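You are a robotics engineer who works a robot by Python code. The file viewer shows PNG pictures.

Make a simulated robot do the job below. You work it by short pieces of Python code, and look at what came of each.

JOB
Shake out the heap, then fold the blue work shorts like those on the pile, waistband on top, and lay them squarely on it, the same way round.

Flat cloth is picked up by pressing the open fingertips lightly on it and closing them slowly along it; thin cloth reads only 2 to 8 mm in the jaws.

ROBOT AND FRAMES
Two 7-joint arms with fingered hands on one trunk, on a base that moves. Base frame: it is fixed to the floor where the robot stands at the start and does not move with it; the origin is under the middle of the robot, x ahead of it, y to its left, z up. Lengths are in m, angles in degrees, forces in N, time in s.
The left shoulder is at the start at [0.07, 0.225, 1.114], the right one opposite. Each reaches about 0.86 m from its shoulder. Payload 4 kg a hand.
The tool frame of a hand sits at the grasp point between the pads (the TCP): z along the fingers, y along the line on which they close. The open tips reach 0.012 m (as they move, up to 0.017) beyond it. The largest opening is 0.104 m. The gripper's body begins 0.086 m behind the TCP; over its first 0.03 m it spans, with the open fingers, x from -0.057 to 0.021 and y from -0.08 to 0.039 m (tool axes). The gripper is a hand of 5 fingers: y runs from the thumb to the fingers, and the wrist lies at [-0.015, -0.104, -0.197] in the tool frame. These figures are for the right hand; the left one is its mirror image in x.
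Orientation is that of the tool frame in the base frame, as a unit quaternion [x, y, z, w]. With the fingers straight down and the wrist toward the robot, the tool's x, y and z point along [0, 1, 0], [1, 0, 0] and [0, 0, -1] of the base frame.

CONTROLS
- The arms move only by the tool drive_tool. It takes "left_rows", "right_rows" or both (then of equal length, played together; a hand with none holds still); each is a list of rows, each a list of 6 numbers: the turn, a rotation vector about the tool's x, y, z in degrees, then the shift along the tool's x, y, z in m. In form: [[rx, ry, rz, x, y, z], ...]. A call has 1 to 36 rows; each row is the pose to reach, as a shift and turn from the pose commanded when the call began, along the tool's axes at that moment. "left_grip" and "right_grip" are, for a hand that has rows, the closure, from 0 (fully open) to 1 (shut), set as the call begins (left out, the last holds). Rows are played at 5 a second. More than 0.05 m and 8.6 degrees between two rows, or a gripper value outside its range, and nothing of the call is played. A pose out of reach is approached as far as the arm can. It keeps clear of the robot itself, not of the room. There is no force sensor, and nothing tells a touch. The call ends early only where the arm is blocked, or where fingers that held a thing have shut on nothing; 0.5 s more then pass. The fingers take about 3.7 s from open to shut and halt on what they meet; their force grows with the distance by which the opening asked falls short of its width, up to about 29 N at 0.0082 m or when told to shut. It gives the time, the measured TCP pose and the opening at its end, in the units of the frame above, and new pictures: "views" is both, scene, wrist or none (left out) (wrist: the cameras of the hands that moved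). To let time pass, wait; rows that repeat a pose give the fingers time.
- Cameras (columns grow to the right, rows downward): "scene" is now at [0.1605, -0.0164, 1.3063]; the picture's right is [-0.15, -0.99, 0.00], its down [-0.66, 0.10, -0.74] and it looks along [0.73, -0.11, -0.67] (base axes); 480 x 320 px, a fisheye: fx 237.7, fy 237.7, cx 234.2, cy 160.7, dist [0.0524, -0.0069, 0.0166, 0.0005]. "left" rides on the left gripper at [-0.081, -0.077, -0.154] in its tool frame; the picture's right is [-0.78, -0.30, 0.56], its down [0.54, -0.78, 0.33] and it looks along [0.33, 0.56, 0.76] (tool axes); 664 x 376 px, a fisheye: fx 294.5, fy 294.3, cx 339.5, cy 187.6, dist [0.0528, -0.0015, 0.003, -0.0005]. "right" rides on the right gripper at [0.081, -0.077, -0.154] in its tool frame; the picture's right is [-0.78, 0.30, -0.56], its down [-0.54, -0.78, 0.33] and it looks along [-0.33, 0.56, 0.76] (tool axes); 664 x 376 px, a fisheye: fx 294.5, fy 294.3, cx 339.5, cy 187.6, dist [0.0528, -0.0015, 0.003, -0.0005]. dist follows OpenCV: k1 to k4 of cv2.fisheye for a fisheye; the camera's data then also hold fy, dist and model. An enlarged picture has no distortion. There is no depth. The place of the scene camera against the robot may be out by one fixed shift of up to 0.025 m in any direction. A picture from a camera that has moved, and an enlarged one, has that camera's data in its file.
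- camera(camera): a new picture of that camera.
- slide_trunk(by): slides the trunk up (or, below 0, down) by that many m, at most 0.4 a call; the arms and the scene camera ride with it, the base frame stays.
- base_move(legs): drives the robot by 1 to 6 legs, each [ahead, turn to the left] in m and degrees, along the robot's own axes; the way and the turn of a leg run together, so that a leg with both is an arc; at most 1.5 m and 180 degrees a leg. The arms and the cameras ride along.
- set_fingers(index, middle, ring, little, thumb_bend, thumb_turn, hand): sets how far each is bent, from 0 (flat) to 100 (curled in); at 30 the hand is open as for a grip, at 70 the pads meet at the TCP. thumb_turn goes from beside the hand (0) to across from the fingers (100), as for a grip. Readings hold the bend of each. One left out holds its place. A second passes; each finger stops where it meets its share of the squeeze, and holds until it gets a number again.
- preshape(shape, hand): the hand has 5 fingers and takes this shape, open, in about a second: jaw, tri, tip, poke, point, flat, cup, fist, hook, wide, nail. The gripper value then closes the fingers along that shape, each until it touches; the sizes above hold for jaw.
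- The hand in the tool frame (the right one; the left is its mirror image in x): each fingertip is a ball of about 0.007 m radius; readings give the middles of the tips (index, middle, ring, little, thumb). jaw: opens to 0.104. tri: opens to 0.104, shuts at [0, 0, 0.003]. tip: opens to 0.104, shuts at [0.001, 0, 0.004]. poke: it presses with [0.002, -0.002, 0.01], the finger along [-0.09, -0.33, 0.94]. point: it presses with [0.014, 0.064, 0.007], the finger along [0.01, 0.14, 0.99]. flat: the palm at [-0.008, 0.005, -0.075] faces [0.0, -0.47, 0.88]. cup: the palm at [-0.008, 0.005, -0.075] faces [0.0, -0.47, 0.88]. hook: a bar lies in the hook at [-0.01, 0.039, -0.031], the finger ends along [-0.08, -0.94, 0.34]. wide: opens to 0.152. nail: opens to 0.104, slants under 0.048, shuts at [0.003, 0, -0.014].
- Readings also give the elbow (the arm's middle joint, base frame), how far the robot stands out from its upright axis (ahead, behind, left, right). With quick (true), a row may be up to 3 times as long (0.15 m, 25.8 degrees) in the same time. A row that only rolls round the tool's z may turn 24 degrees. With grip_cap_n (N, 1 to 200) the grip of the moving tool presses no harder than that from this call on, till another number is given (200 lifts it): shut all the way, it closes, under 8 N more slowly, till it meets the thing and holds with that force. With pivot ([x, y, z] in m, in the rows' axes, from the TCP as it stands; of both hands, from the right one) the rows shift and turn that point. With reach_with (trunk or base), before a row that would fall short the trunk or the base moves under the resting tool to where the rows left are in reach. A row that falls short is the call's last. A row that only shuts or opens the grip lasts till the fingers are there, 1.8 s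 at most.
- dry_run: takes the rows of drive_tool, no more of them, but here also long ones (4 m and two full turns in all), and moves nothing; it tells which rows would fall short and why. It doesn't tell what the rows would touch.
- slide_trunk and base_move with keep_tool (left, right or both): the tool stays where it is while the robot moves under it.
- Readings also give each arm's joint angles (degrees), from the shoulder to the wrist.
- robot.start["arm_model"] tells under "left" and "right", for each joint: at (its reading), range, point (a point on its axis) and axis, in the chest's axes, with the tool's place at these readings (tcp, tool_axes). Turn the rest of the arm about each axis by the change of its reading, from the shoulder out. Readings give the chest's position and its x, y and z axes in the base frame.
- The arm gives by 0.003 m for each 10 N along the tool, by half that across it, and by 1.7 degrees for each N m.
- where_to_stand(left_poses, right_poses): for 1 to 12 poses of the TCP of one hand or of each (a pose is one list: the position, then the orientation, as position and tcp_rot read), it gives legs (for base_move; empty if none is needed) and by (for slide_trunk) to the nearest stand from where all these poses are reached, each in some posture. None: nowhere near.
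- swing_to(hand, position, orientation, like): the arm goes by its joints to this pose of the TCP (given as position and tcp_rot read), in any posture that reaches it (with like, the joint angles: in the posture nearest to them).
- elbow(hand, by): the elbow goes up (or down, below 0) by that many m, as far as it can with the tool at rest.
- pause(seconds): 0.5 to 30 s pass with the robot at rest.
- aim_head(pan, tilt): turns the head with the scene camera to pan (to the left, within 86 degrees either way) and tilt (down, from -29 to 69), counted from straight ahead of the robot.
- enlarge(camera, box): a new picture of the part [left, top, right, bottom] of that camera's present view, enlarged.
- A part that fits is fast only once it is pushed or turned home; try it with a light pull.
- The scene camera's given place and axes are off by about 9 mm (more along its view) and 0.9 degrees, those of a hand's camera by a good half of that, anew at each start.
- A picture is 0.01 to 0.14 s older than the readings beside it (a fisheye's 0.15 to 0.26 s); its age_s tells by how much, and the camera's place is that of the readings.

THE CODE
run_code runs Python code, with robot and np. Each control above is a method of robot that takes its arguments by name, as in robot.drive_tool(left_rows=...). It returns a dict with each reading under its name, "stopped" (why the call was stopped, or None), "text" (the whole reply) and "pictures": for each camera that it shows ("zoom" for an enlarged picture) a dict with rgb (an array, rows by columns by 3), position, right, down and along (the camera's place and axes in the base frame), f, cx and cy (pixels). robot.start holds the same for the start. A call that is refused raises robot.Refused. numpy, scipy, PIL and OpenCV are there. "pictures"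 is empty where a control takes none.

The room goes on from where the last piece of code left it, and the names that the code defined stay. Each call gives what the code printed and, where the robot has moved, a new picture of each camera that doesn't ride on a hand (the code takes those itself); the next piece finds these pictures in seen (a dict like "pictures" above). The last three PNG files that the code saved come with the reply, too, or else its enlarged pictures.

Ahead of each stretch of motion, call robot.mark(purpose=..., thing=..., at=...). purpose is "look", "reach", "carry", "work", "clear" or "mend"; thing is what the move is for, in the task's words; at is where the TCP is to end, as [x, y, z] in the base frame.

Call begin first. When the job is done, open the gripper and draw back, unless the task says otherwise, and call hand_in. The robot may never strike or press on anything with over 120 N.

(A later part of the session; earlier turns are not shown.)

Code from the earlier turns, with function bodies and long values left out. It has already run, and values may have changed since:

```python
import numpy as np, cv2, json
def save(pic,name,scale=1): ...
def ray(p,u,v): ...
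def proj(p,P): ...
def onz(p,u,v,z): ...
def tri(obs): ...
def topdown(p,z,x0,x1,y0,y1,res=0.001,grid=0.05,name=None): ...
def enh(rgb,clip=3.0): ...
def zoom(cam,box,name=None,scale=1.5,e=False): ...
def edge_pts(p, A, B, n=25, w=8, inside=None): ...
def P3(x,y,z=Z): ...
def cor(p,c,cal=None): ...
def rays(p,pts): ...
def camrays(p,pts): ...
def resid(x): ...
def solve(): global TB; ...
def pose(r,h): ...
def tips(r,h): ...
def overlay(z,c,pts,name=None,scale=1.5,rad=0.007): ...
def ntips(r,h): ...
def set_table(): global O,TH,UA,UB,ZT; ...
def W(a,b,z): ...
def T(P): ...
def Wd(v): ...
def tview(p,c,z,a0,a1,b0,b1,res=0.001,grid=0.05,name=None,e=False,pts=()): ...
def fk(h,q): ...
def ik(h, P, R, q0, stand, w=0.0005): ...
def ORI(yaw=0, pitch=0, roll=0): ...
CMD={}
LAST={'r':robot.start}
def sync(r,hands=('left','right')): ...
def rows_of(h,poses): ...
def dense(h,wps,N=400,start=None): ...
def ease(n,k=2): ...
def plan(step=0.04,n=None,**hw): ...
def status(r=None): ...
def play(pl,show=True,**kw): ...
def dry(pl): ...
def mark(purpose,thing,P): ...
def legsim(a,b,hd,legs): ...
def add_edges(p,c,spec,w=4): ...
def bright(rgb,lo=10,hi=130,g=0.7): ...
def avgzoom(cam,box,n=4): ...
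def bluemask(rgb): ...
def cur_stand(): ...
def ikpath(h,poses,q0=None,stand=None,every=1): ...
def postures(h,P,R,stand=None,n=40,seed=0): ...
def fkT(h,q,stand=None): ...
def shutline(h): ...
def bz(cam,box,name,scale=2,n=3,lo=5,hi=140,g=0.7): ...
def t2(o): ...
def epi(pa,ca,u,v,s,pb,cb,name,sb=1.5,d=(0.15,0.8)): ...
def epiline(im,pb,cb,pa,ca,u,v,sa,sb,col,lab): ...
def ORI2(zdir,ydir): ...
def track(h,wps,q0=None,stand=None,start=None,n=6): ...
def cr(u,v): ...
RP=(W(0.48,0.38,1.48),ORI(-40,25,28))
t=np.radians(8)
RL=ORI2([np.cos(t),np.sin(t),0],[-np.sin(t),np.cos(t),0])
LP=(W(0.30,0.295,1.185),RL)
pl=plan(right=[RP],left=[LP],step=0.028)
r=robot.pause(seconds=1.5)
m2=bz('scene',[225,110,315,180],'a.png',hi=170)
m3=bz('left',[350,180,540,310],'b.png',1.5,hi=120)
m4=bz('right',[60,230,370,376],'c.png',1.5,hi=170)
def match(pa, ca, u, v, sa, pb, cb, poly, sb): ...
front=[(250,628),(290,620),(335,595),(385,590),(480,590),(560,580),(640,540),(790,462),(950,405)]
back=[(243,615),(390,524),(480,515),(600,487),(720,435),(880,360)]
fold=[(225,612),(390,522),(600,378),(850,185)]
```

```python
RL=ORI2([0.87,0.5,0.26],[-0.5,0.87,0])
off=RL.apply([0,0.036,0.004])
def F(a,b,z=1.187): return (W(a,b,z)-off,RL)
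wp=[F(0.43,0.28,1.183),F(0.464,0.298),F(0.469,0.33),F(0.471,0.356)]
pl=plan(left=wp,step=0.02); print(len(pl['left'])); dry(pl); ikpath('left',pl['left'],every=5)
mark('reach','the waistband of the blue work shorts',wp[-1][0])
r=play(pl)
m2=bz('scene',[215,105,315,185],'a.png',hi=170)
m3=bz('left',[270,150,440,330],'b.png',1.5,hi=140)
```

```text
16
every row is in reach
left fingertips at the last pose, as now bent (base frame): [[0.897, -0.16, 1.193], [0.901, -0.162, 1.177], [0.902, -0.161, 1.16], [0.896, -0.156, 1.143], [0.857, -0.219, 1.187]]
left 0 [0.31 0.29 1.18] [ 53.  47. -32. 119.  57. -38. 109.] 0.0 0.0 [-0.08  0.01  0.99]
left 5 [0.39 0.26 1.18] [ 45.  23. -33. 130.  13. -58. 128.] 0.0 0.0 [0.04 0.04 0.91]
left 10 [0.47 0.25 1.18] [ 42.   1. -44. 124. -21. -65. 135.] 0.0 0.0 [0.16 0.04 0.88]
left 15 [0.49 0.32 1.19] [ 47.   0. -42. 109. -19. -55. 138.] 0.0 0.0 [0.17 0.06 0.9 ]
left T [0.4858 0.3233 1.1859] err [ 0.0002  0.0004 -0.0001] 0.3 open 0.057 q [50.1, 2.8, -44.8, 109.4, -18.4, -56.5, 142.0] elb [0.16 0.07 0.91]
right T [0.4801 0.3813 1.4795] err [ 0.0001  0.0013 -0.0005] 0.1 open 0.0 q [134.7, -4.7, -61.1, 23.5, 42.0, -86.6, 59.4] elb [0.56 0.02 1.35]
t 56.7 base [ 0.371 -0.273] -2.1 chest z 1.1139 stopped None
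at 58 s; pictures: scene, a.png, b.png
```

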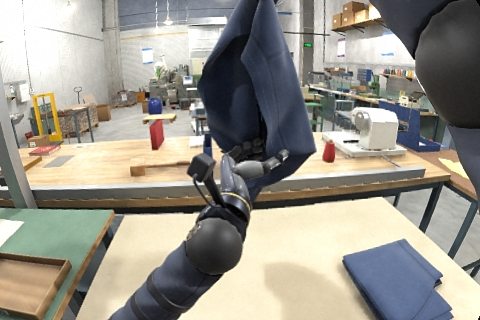

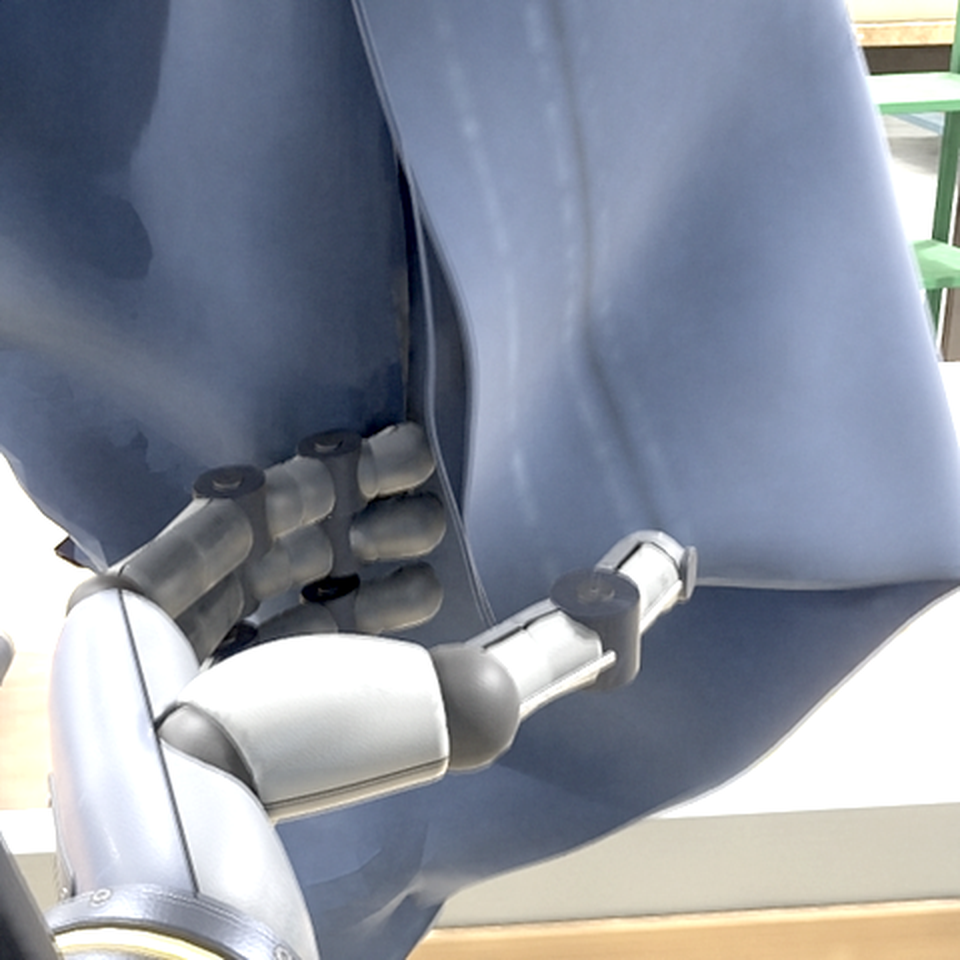

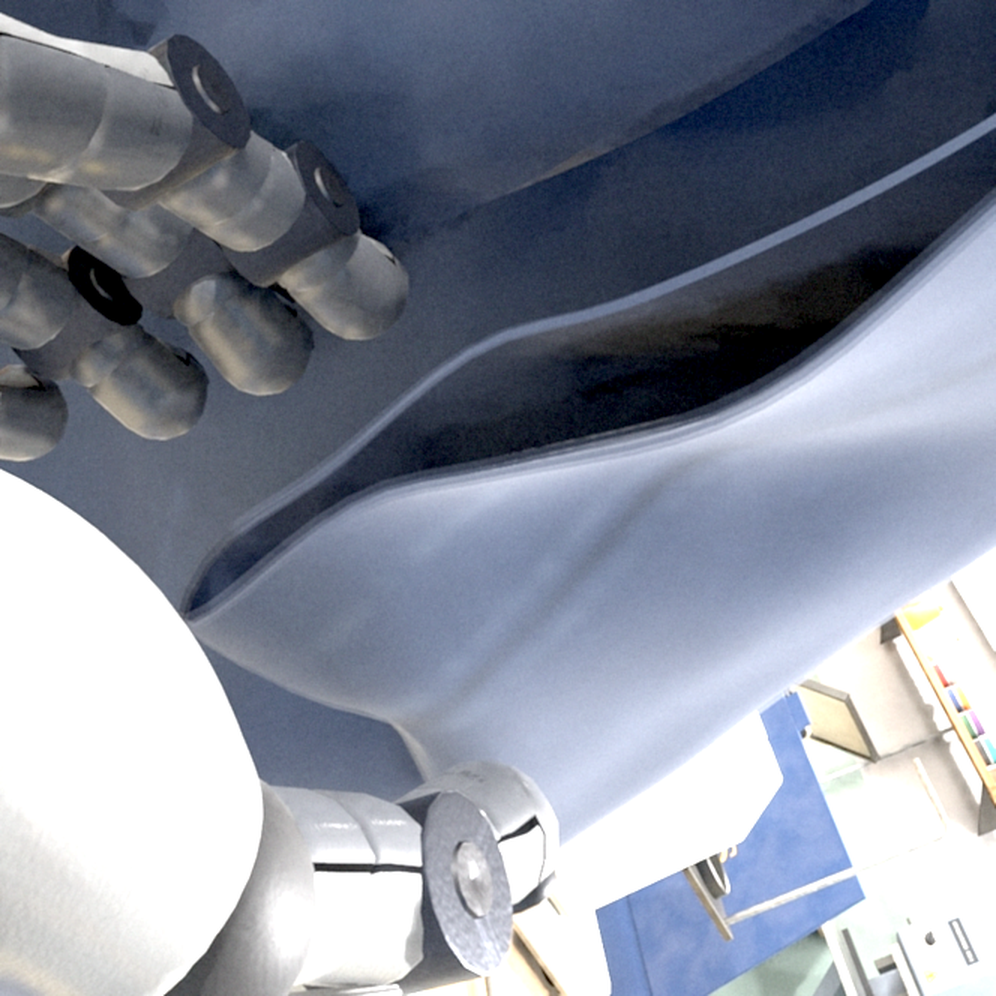

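```python
front=[(190,618),(260,580),(340,505),(390,487),(560,458),(690,425),(790,370),(996,200)]
back=[(187,610),(210,560),(330,465),(480,345),(640,300),(996,122)]
p0,R0=CMD['left']
def tool(h,X): p,R=pose(LAST['r'],h); return R.inv().apply(X-p).round(3)
for p in [(495,622),(470,540),(466,480),(476,370)]: X=match(m2,'S',*p,2,m3,'L',front,1.5); print('  ',tool('left',X))
for p in [(482,612),(450,500),(432,410)]: X=match(m2,'S',*p,2,m3,'L',back,1.5); print('  ',tool('left',X))
X=t2([(m2,'S',590,340,2),(m3,'L',680,470,1.5)]); print('band line',tool('left',X))
X=t2([(m2,'S',665,530,2),(m3,'L',460,700,1.5)]); print('band line',tool('left',X))
X=t2([(m2,'S',518,465,2),(m3,'L',425,540,1.5)]); print('dash',tool('left',X))
```

```text
(495, 622) [0.485 0.327 1.165] 0.0001 (238, 592)
   [ 0.02   0.003 -0.004]
(470, 540) [0.479 0.326 1.184] 0.0001 (345, 503)
   [ 0.001  0.006 -0.005]
(466, 480) [0.476 0.317 1.2  ] 0.0001 (460, 475)
   [-0.017 -0.001 -0.008]
(476, 370) [0.475 0.308 1.225] 0.0001 (672, 430)
   [-0.042 -0.008 -0.007]
(482, 612) [0.485 0.336 1.164] 0.0002 (227, 547)
   [ 0.022  0.012 -0.   ]
(450, 500) [0.476 0.334 1.19 ] 0.0001 (377, 428)
   [-0.005  0.014 -0.001]
(432, 410) [0.472 0.334 1.21 ] 0.0001 (502, 339)
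   [-0.025  0.016 -0.001]
[0.505 0.338 1.222] [0.0002, 0.0002]
band line [-0.029  0.003  0.033]
[0.523 0.333 1.181] [0.001, 0.001]
band line [ 0.014 -0.01   0.034]
[0.49  0.329 1.194] [0.0046, 0.0046]
dash [-0.006  0.003  0.008]
at 58 s; pictures: none, as the robot has not moved
```

```python
GL=p0+R0.apply([0.001,0.003,0.019])
mark('reach','the waistband of the blue work shorts',GL)
r=play(plan(left=[(GL,R0)],n=2),show=False)
r=play({'left':[(GL,R0)]*3},left_grip=1.0)
print(r['left_fingertips'],r['left_bend'])
m2=bz('scene',[215,105,315,185],'a.png',hi=170,n=1)
m3=bz('left',[270,150,440,330],'b.png',1.5,hi=140,n=1)
```

```text
left T [0.5003 0.3351 1.1897] err [ 0.      0.0004 -0.0001] 0.3 open 0.0 q [51.6, 0.3, -44.7, 105.2, -19.2, -55.1, 142.2] elb [0.17 0.07 0.92]
right T [0.48   0.3812 1.4796] err [ 0.      0.0012 -0.0004] 0.1 open 0.0 q [134.7, -4.7, -61.1, 23.5, 42.0, -86.6, 59.4] elb [0.56 0.02 1.35]
t 61.7 base [ 0.371 -0.273] -2.1 chest z 1.1139 stopped None
[[-0.006, 0.0036, 0.0047], [0.0092, 0.0036, 0.0058], [0.0273, 0.0003, 0.0009], [0.0433, 0.0018, -0.013], [0.0003, -0.0096, 0.0033]] [69.0, 71.0, 72.0, 72.0, 70.0, 100.0]
at 62 s; pictures: scene, a.png, b.png
```

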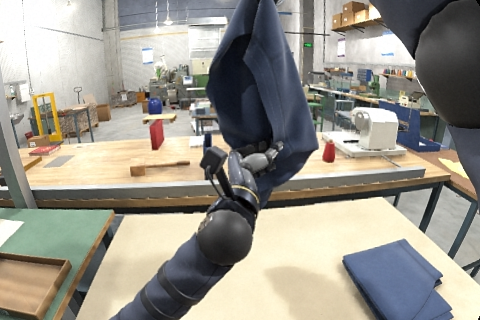

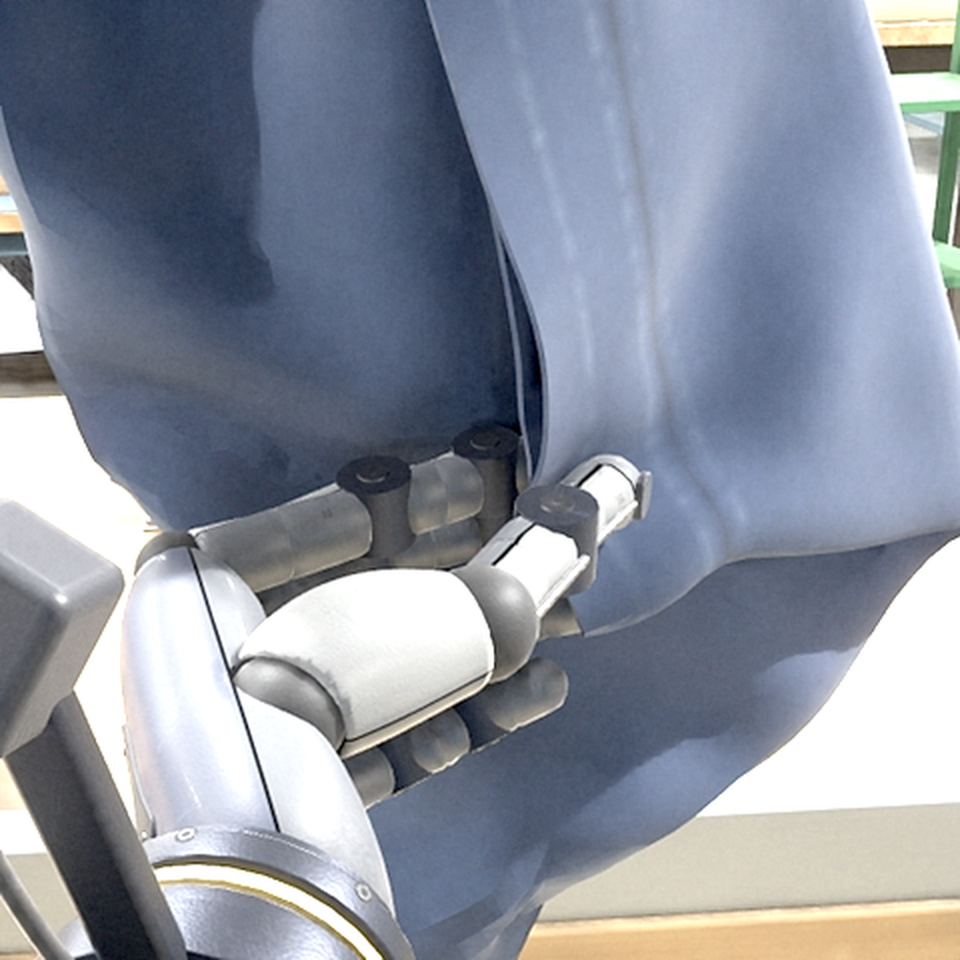

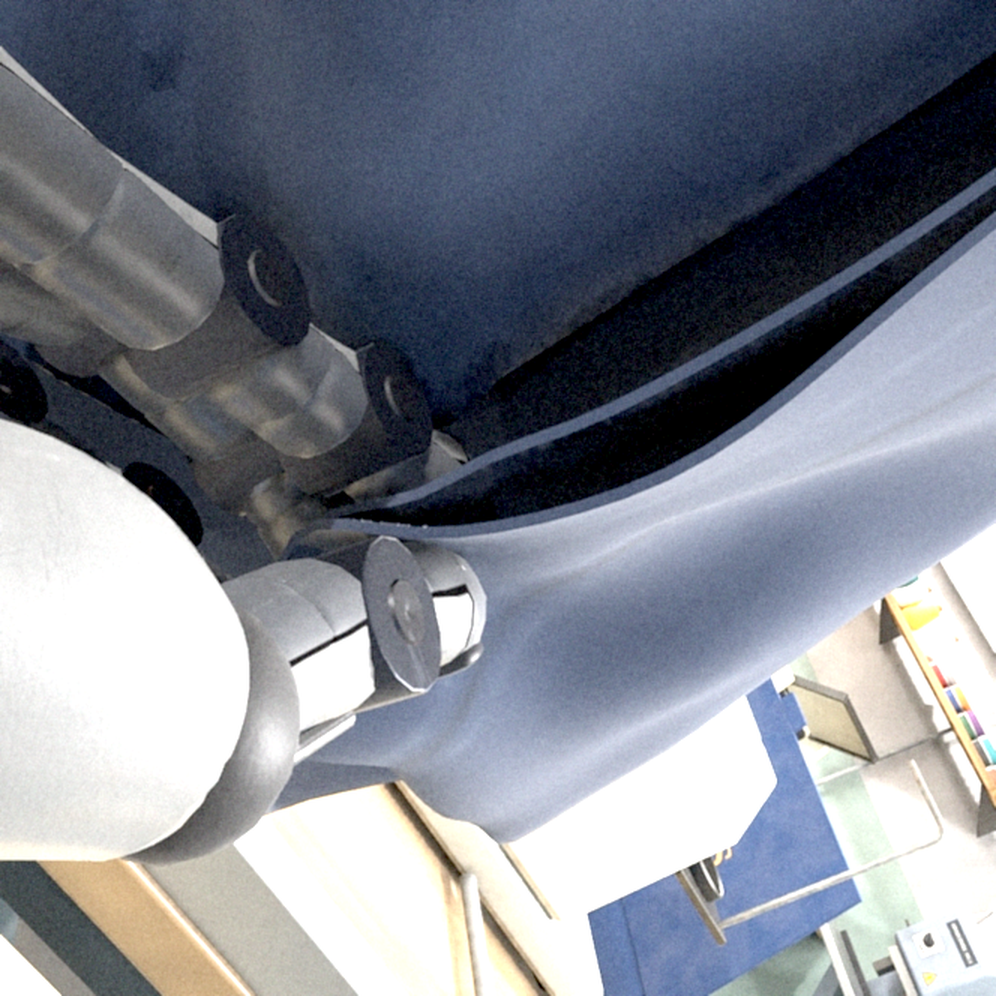

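```python
Lw=[(W(0.44,0.285,1.24),ORI(15,15,-70)),(W(0.37,0.28,1.37),ORI(0,25,-35)),(W(0.36,0.31,1.49),ORI(-10,35,-5))]
Rw=[(W(0.55,0.38,1.45),ORI(-28,22,28)),(W(0.60,0.37,1.39),ORI(-14,20,30)),(W(0.58,0.35,1.32),ORI(0,15,35))]
pl=plan(left=Lw,right=Rw,step=0.04); print(len(pl['left']),[round(float(np.linalg.norm(a[0]-b[0])),2) for a,b in zip(pl['left'],pl['right'])])
r=dry(pl); ikpath('left',pl['left'],every=6); ikpath('right',pl['right'],every=6)
```

```text
17 [0.29, 0.29, 0.28, 0.27, 0.26, 0.26, 0.25, 0.24, 0.24, 0.24, 0.24, 0.25, 0.25, 0.26, 0.27, 0.28, 0.28]
every row is in reach
left fingertips at the last pose, as now bent (base frame): [[0.818, -0.084, 1.489], [0.814, -0.069, 1.487], [0.806, -0.052, 1.488], [0.796, -0.037, 1.499], [0.805, -0.081, 1.483]]
right fingertips at the last pose, as now bent (base frame): [[0.938, -0.254, 1.321], [0.944, -0.263, 1.313], [0.952, -0.28, 1.305], [0.992, -0.283, 1.316], [0.928, -0.265, 1.315]]
left 0 [0.5  0.33 1.19] [ 52.   2. -45. 107. -17. -56. 140.] 0.0 0.0 [0.16 0.07 0.92]
left 6 [0.44 0.28 1.24] [ 78.  21. -44. 115.  34. -73. 106.] 0.0 0.0 [0.05 0.12 1.06]
left 12 [0.36 0.29 1.4 ] [114.  19. -46.  82.  60. -90.  59.] 0.0 0.0 [0.07 0.09 1.25]
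left 16 [0.36 0.31 1.49] [130.   8. -53.  54.  56. -87.  34.] 0.0 0.0 [0.13 0.05 1.34]
right 0 [0.49 0.38 1.48] [134.  -3. -61.  26.  43. -87.  59.] 0.0 0.0 [0.58 0.02 1.35]
right 6 [0.57 0.38 1.43] [122.  20. -52.  52.  54. -89.  50.] 0.0 0.0 [0.71 0.05 1.29]
right 12 [0.6  0.36 1.36] [108.  31. -43.  66.  69. -86.  41.] 0.0 0.0 [0.77 0.05 1.22]
right 16 [0.58 0.35 1.32] [101.  34. -39.  71.  76. -85.  40.] 0.0 0.0 [0.78 0.05 1.18]
at 63 s; pictures: scene
```

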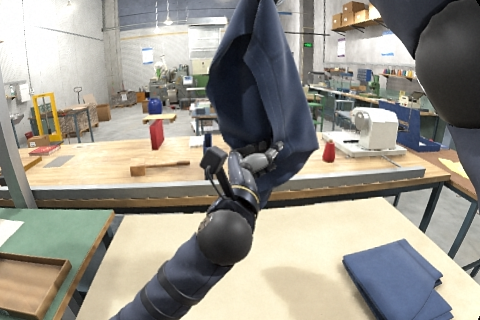

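```python
mark('work','the blue work shorts',Lw[-1][0])
r=play(pl)
m1=bz('scene',[130,0,400,280],'a.png',hi=170,n=1)
save(robot.camera(camera='left')['pictures']['left'],'b.png',1.5)
save(robot.camera(camera='right')['pictures']['right'],'c.png',1.5)
```

```text
left T [0.3614 0.3109 1.4895] err [ 0.0014  0.0009 -0.0005] 0.3 open 0.0 q [130.3, 7.7, -53.1, 53.4, 56.1, -87.0, 34.6] elb [0.13 0.05 1.34]
right T [0.5799 0.3498 1.3206] err [-0.0001 -0.0002  0.0006] 0.3 open 0.0 q [102.4, 34.9, -41.7, 71.0, 78.5, -84.0, 40.4] elb [0.79 0.05 1.19]
t 67.1 base [ 0.371 -0.273] -2.1 chest z 1.1141 stopped None
at 68 s; pictures: scene, a.png, b.png, c.png
```

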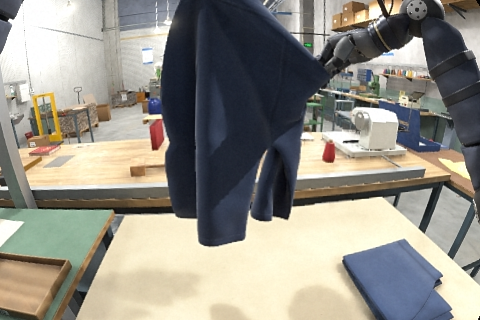

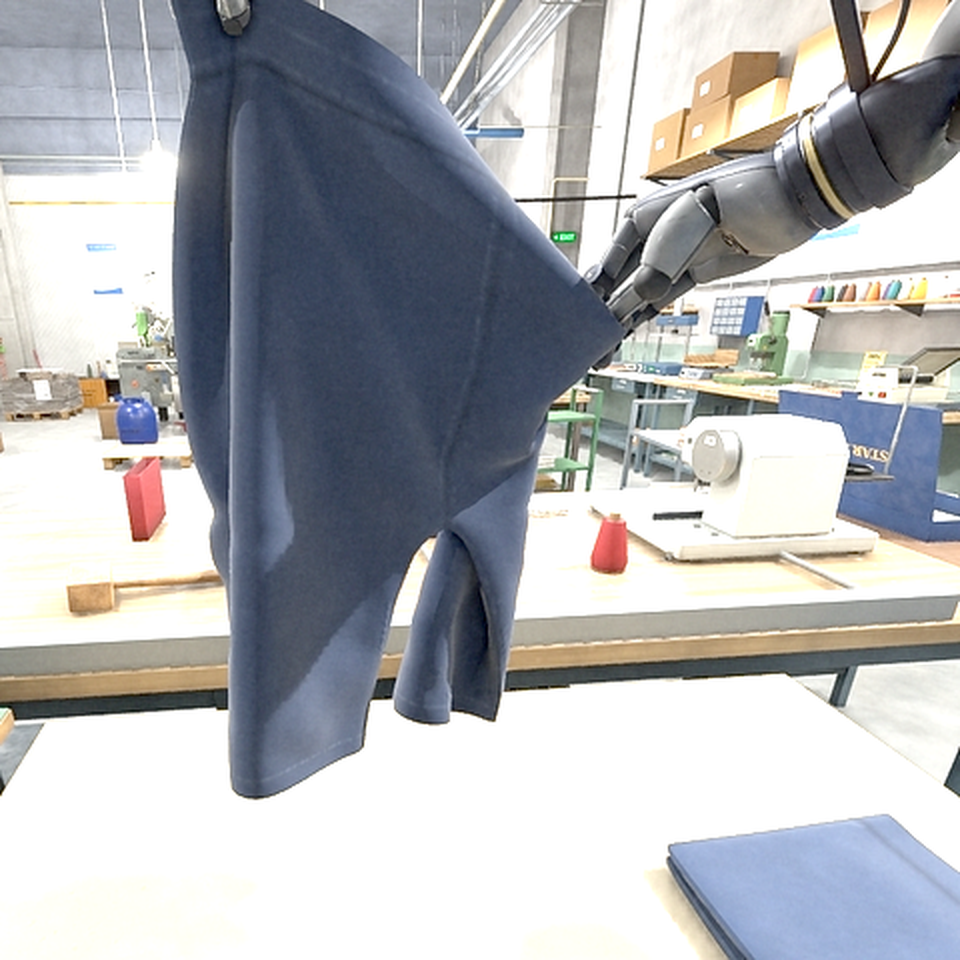

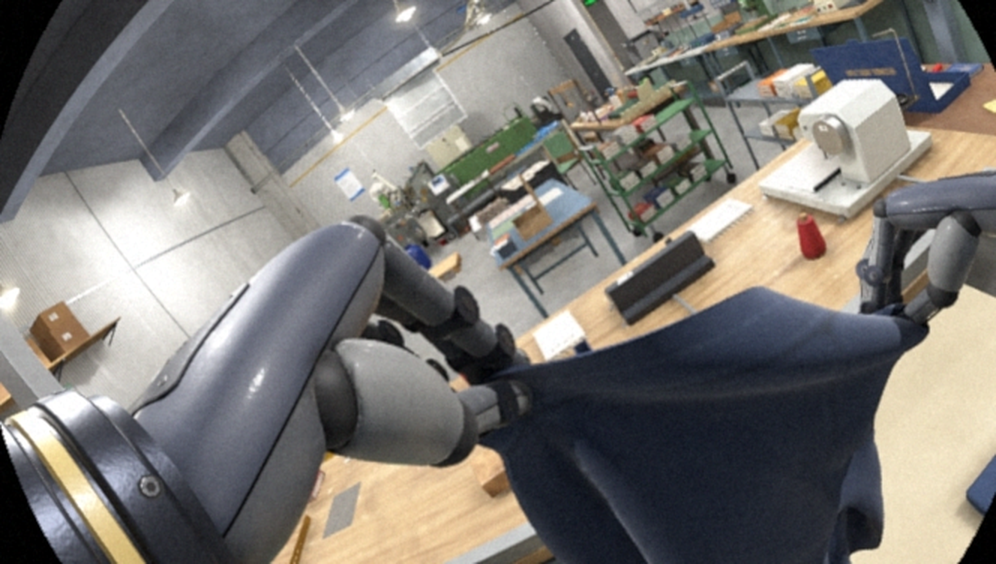

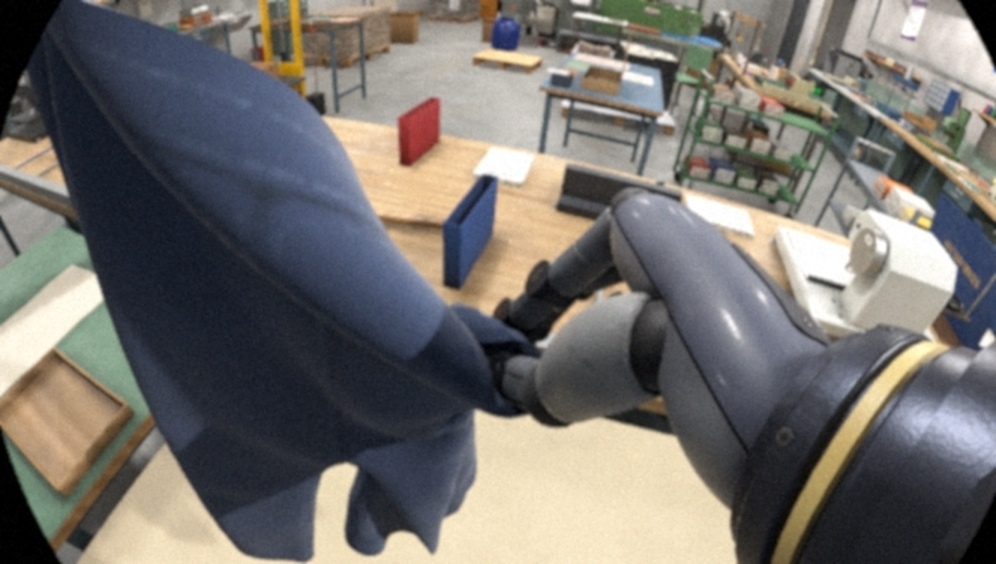

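```python
P,R=CMD['right']
RP=(W(0.62,0.31,1.19),ORI(0,0,70))
mark('clear','the blue work shorts',RP[0])
r=play({'right':[(P,R)]},right_grip=0.4,show=False)
pl=plan(right=[(P+Wd([0.05,-0.02,-0.01]),ORI(0,12,42)),RP],step=0.035); ikpath('right',pl['right'],every=20)
r=play(pl)
r=robot.pause(seconds=2.5); LAST['r']=r
m1=bz('scene',[110,0,380,300],'a.png',hi=170,n=1)
save(robot.camera(camera='left')['pictures']['left'],'b.png',1.5)
save(robot.camera(camera='right')['pictures']['right'],'c.png',1.5)
```

```text
right 0 [0.59 0.35 1.32] [102.  36. -41.  71.  80. -84.  40.] 0.0 0.0 [0.79 0.05 1.18]
right 8 [0.62 0.31 1.19] [ 64.  51. -23.  89. 103. -67.  51.] 0.0 0.0 [ 0.86 -0.02  1.04]
left T [0.3606 0.3109 1.4896] err [ 0.0006  0.0009 -0.0004] 0.2 open 0.0 q [130.3, 7.8, -53.0, 53.5, 56.1, -87.0, 34.6] elb [0.13 0.05 1.34]
right T [0.6202 0.3103 1.1902] err [0.0002 0.0003 0.0002] 0.3 open 0.0614 q [63.9, 51.0, -23.2, 88.9, 103.2, -67.0, 50.7] elb [ 0.86 -0.02  1.04]
t 71.7 base [ 0.371 -0.273] -2.1 chest z 1.1137 stopped None
at 75 s; pictures: scene, a.png, b.png, c.png
```

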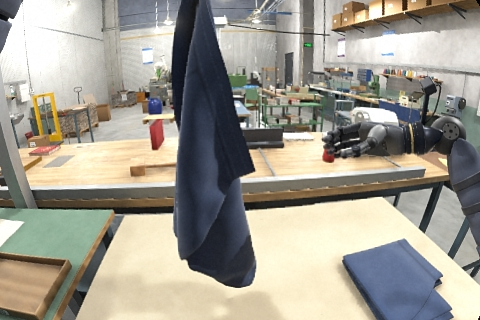

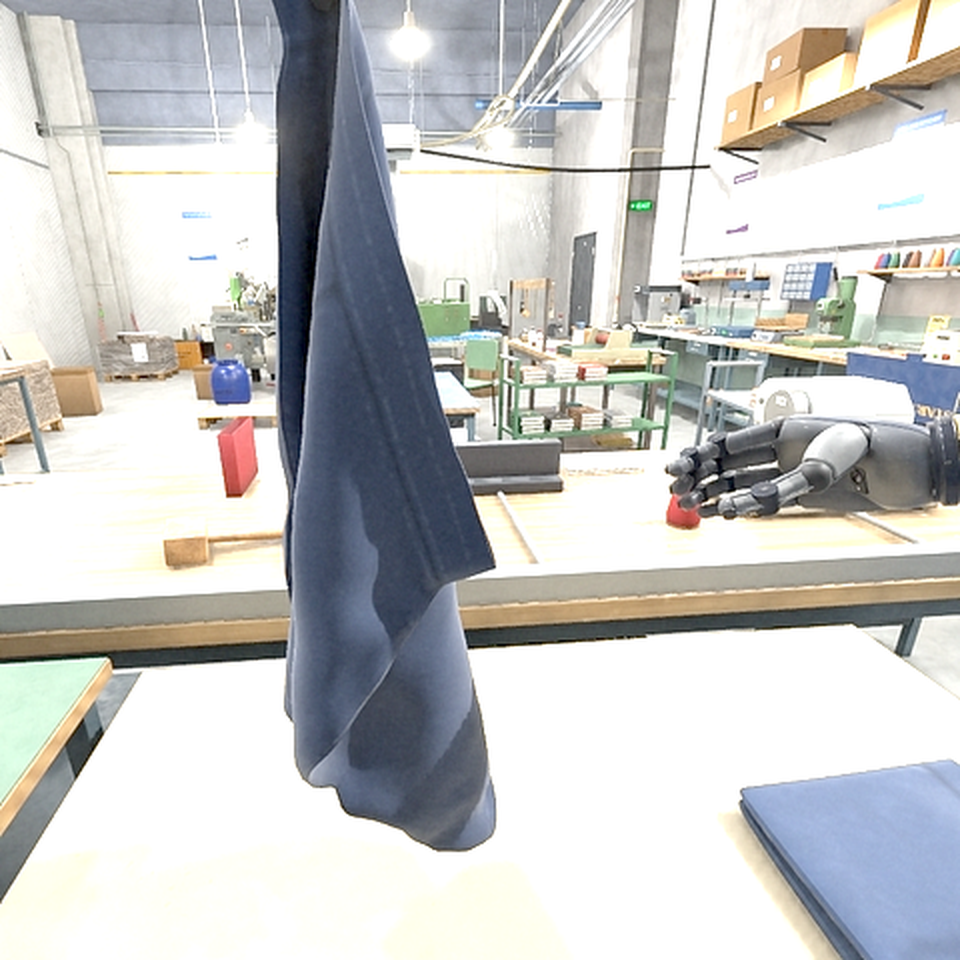

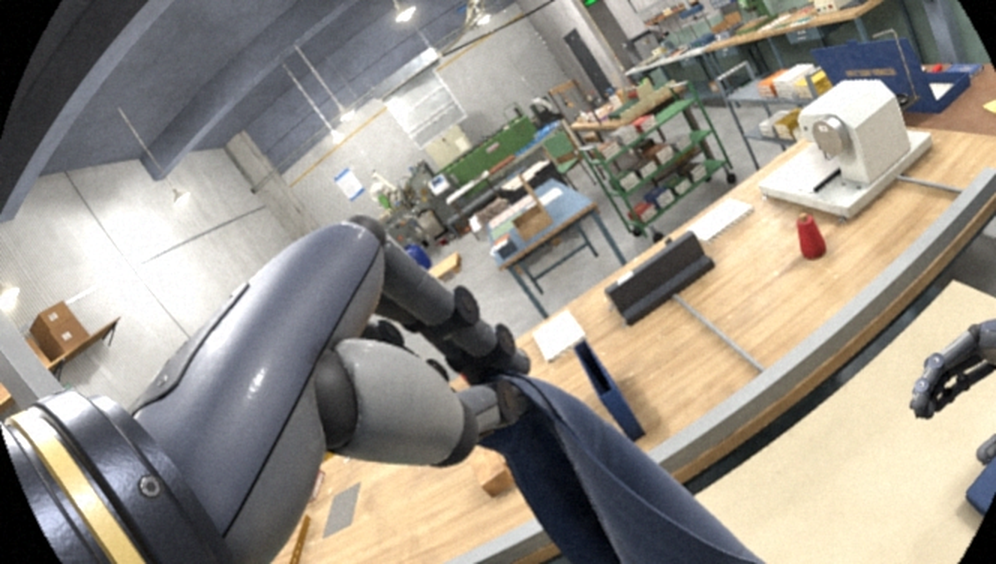

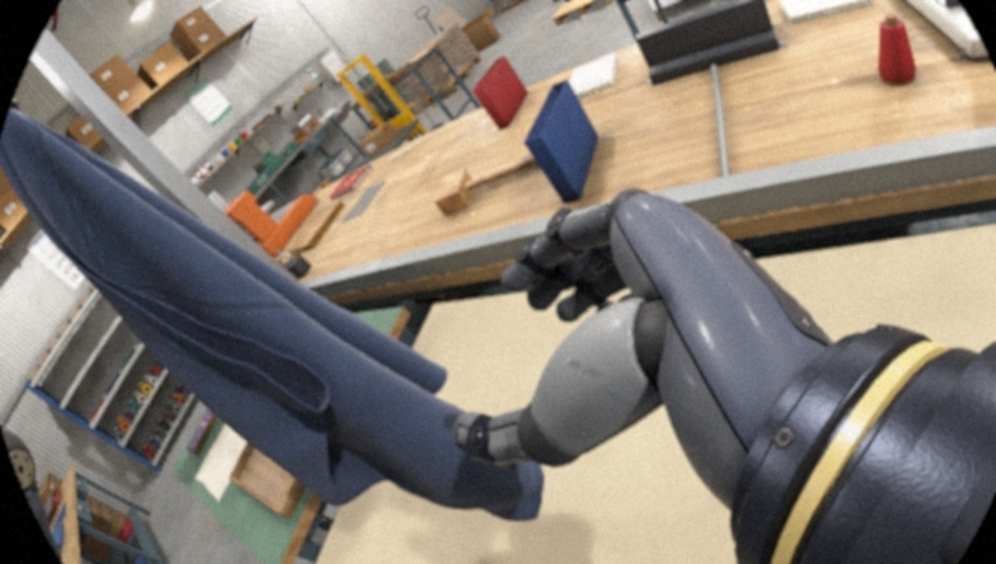

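```python
n1=bz('scene',[205,115,275,195],'a.png',hi=130,n=2)
n2=bz('right',[120,195,250,325],'b.png',1.5,hi=150,n=2)
```

```text
at 79 s; pictures: a.png, b.png
```

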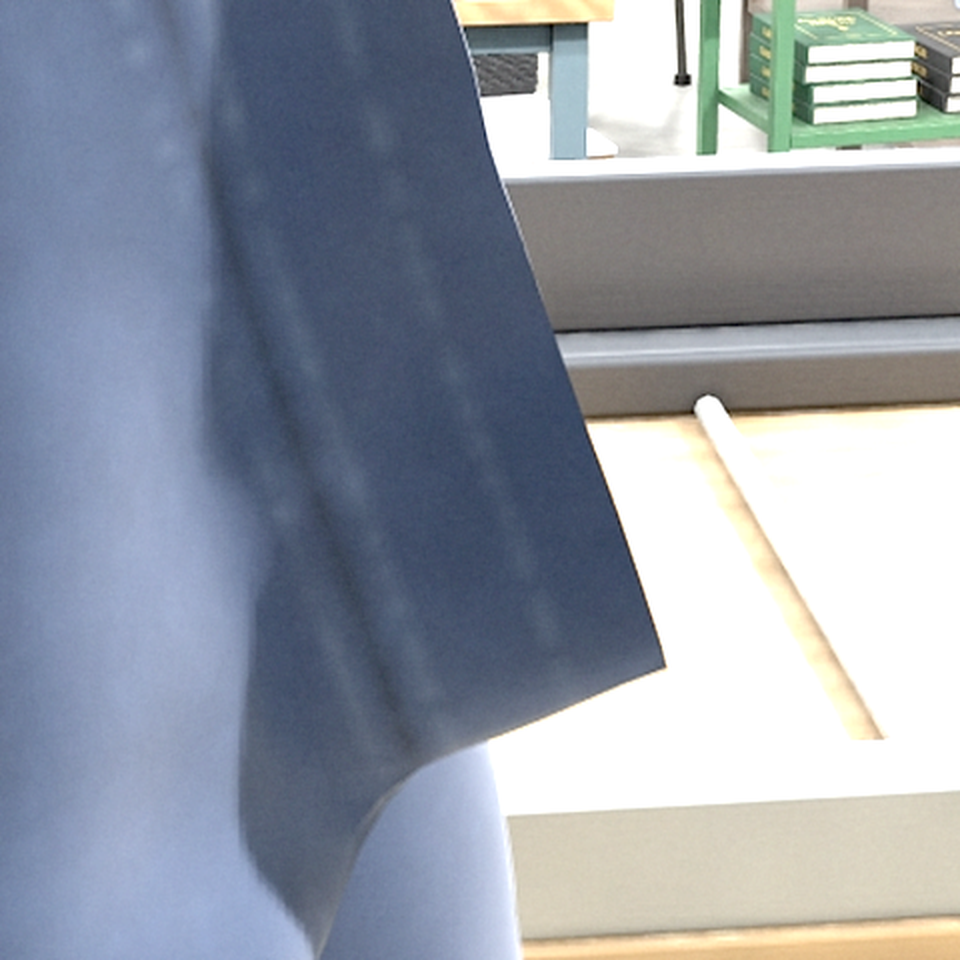

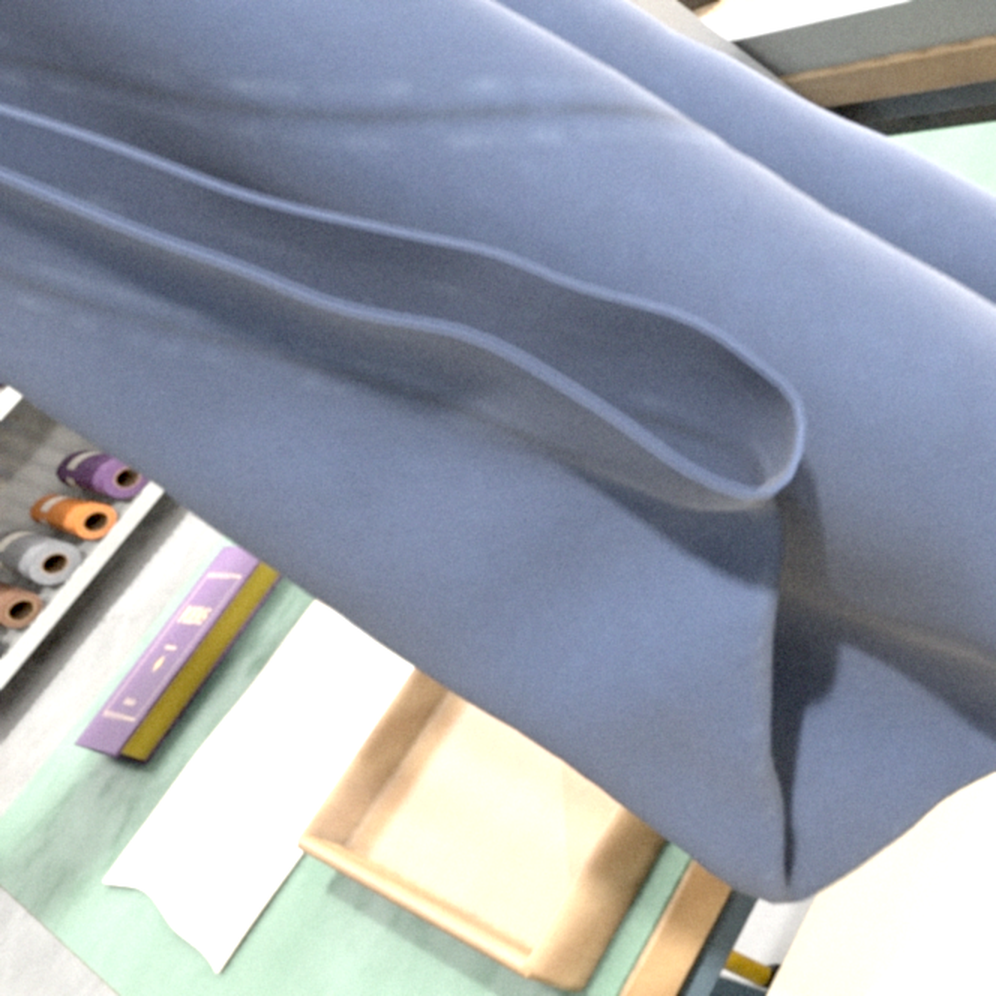

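```python
front=[(785,485),(760,497),(700,475),(600,405),(480,338),(340,305),(170,243),(0,175)]
back=[(785,485),(802,430),(780,380),(690,320),(580,288),(480,250),(270,205),(0,108)]
for p in [(665,665),(632,560),(597,450),(545,310),(490,150)]: X=match(n1,'S',*p,2,n2,'R',front,1.5)
band=[(780,520),(700,510),(560,455),(430,395),(280,360),(0,275)]
for p in [(410,755),(330,550),(260,340)]: X=match(n1,'S',*p,2,n2,'R',band,1.5)
X=match(n1,'S',315,955,2,n2,'R',[(780,500),(775,600),(772,750),(785,890)],1.5)
print(T(cor(n2,'R')['position']))
```

```text
(665, 665) [0.452 0.281 1.165] 0.0002 (785, 485)
(632, 560) [0.447 0.276 1.183] 0.0001 (679, 461)
(597, 450) [0.442 0.279 1.199] 0.0001 (603, 407)
(545, 310) [0.435 0.281 1.219] 0.0002 (492, 345)
(490, 150) [0.427 0.275 1.244] 0.0001 (322, 299)
(410, 755) [0.415 0.278 1.154] 0.0001 (725, 513)
(330, 550) [0.404 0.274 1.187] 0.0002 (551, 451)
(260, 340) [0.395 0.272 1.22 ] 0.0001 (373, 382)
(315, 955) [0.4   0.271 1.125] 0.0 (775, 593)
[0.74359885 0.22467012 1.3208863 ]
at 79 s; pictures: none, as the robot has not moved
```

```python
RR=ORI(3,0,72); GR=W(0.424,0.284,1.185); zr_=RR.apply([0,0,1])
mark('reach','the waistband of the blue work shorts',GR)
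pl=plan(right=[(GR-0.07*zr_,RR),(GR,RR)],step=0.028)
r=play(pl,right_grip=0.55)
n1=bz('scene',[205,105,305,205],'a.png',hi=150,n=1)
n2=bz('right',[250,150,420,320],'b.png',1.5,hi=150,n=1)
```

```text
left T [0.3604 0.3107 1.4896] err [ 0.0004  0.0007 -0.0004] 0.2 open 0.0 q [130.3, 7.8, -53.0, 53.6, 56.1, -87.0, 34.7] elb [0.13 0.05 1.34]
right T [0.4238 0.2846 1.184 ] err [-0.0002  0.0006 -0.001 ] 0.2 open 0.0466 q [68.1, 37.3, -37.0, 105.5, 81.2, -55.7, 78.5] elb [0.8  0.04 1.03]
t 81.7 base [ 0.371 -0.273] -2.1 chest z 1.1139 stopped None
at 82 s; pictures: scene, a.png, b.png
```

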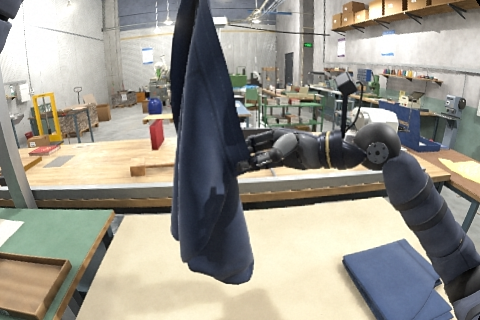

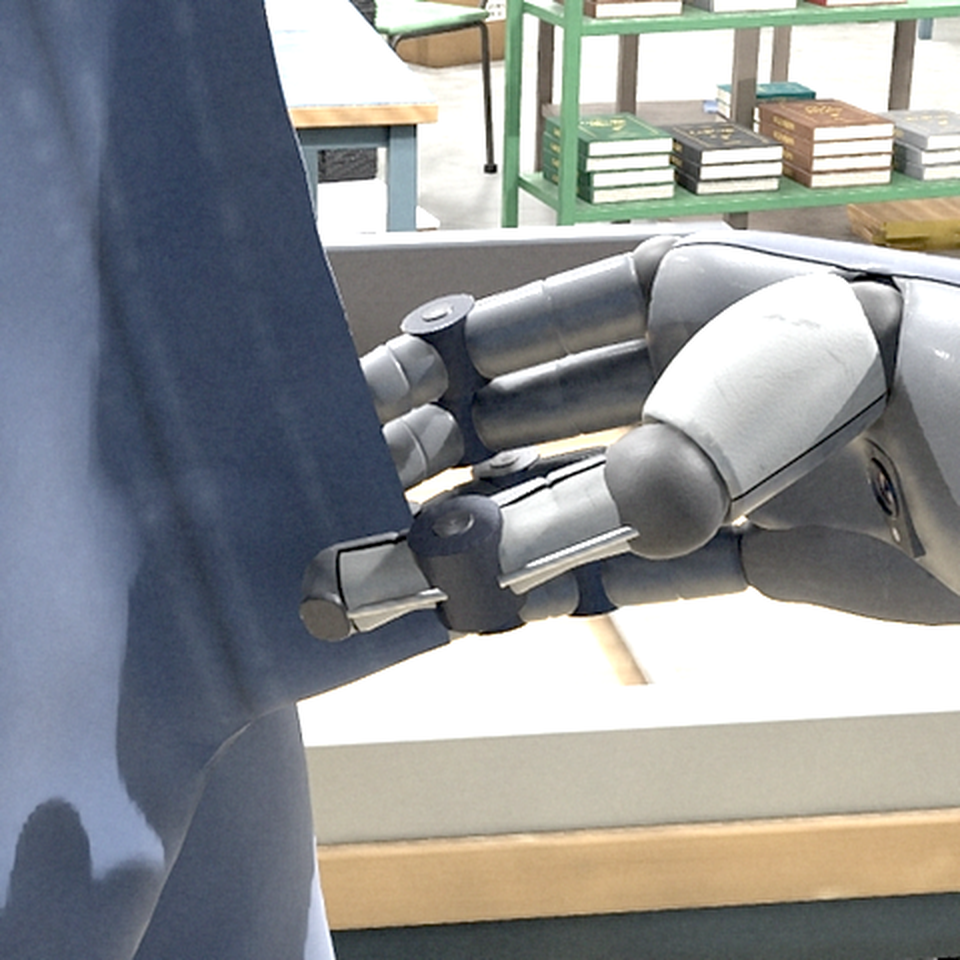

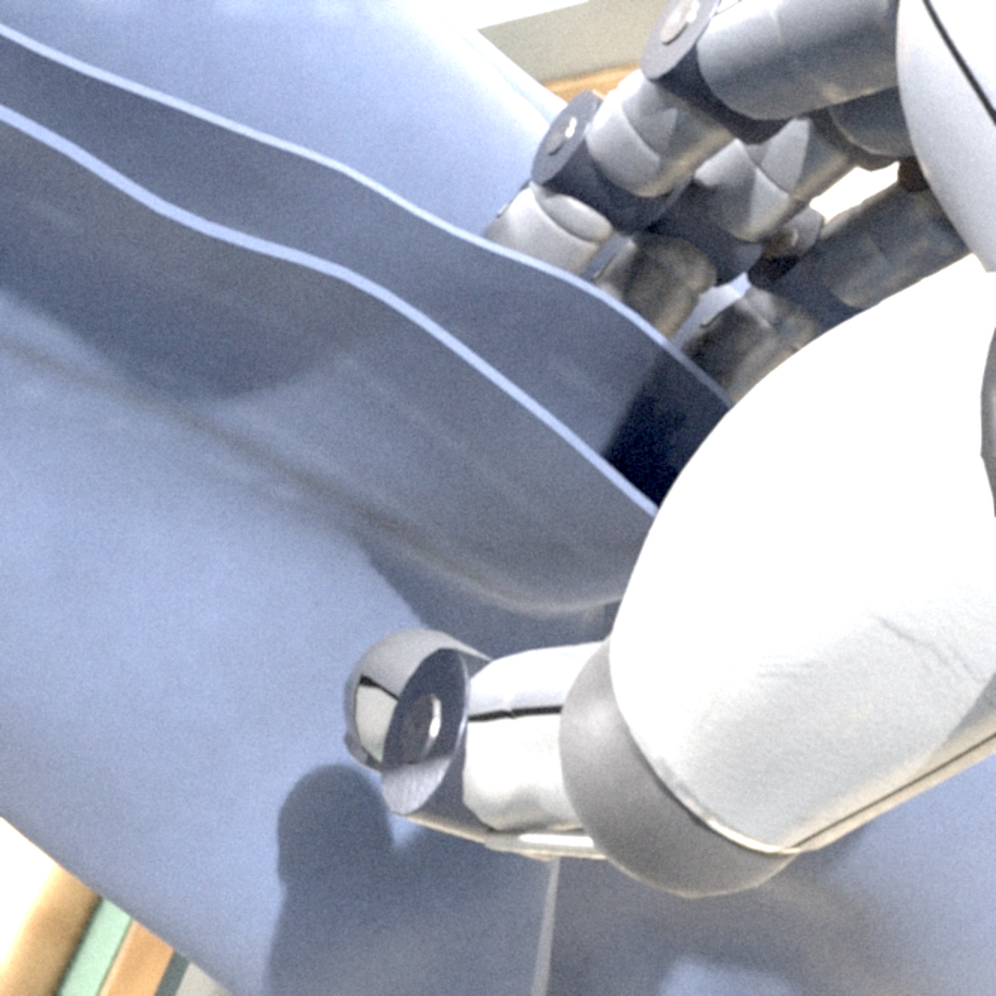

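```python
r=play({'right':[CMD['right']]*2},right_grip=1.0,show=False); print(r['right_fingertips'],r['right_bend'])
Lw=[(W(0.29,0.29,1.46),ORI(-8,32,-8)),(W(0.215,0.25,1.38),ORI(-5,28,-8))]
Rw=[(W(0.49,0.27,1.25),ORI(4,14,45)),(W(0.52,0.25,1.38),ORI(5,28,8))]
pl=plan(left=Lw,right=Rw,step=0.035); print(len(pl['left']),[round(float(np.linalg.norm(a[0]-b[0])),3) for a,b in zip(pl['left'],pl['right'])])
r=dry(pl)
if 'every row' in r['text'] and max(np.linalg.norm(a[0]-b[0]) for a,b in zip(pl['left'],pl['right']))<0.32:
    mark('work','the blue work shorts',Rw[-1][0])
    r=play(pl)
    r=robot.pause(seconds=1.0); LAST['r']=r
    m1=bz('scene',[70,0,390,320],'a.png',hi=150,n=1)
    save(robot.camera(camera='left')['pictures']['left'],'b.png',1.5)
    save(robot.camera(camera='right')['pictures']['right'],'c.png',1.5)
```

```text
[[0.0068, 0.0037, 0.0044], [-0.0079, 0.0027, 0.0046], [-0.0267, -0.0002, 0.0007], [-0.0433, 0.0025, -0.012], [0.0019, -0.0081, 0.0029]] [68.0, 71.0, 72.0, 72.0, 70.0, 100.0]
14 [0.311, 0.307, 0.302, 0.298, 0.295, 0.292, 0.29, 0.288, 0.288, 0.29, 0.293, 0.298, 0.303, 0.305]
every row is in reach
left fingertips at the last pose, as now bent (base frame): [[0.703, 0.023, 1.379], [0.698, 0.037, 1.376], [0.688, 0.053, 1.376], [0.679, 0.069, 1.387], [0.689, 0.024, 1.374]]
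right fingertips at the last pose, as now bent (base frame): [[0.824, -0.239, 1.379], [0.831, -0.252, 1.376], [0.838, -0.271, 1.376], [0.844, -0.288, 1.386], [0.817, -0.25, 1.374]]
left T [0.2152 0.2493 1.3802] err [ 0.0002 -0.0007  0.0002] 0.1 open 0.0 q [117.2, 36.5, -47.4, 93.0, 66.7, -100.9, 45.9] elb [-0.03  0.05  1.25]
right T [0.5199 0.25   1.3795] err [-0.0001  0.     -0.0005] 0.1 open 0.0 q [118.2, 32.1, -50.9, 90.3, 67.9, -96.2, 46.7] elb [0.77 0.03 1.26]
t 92.6 base [ 0.371 -0.273] -2.1 chest z 1.114 stopped None
at 95 s; pictures: scene, a.png, b.png, c.png
```

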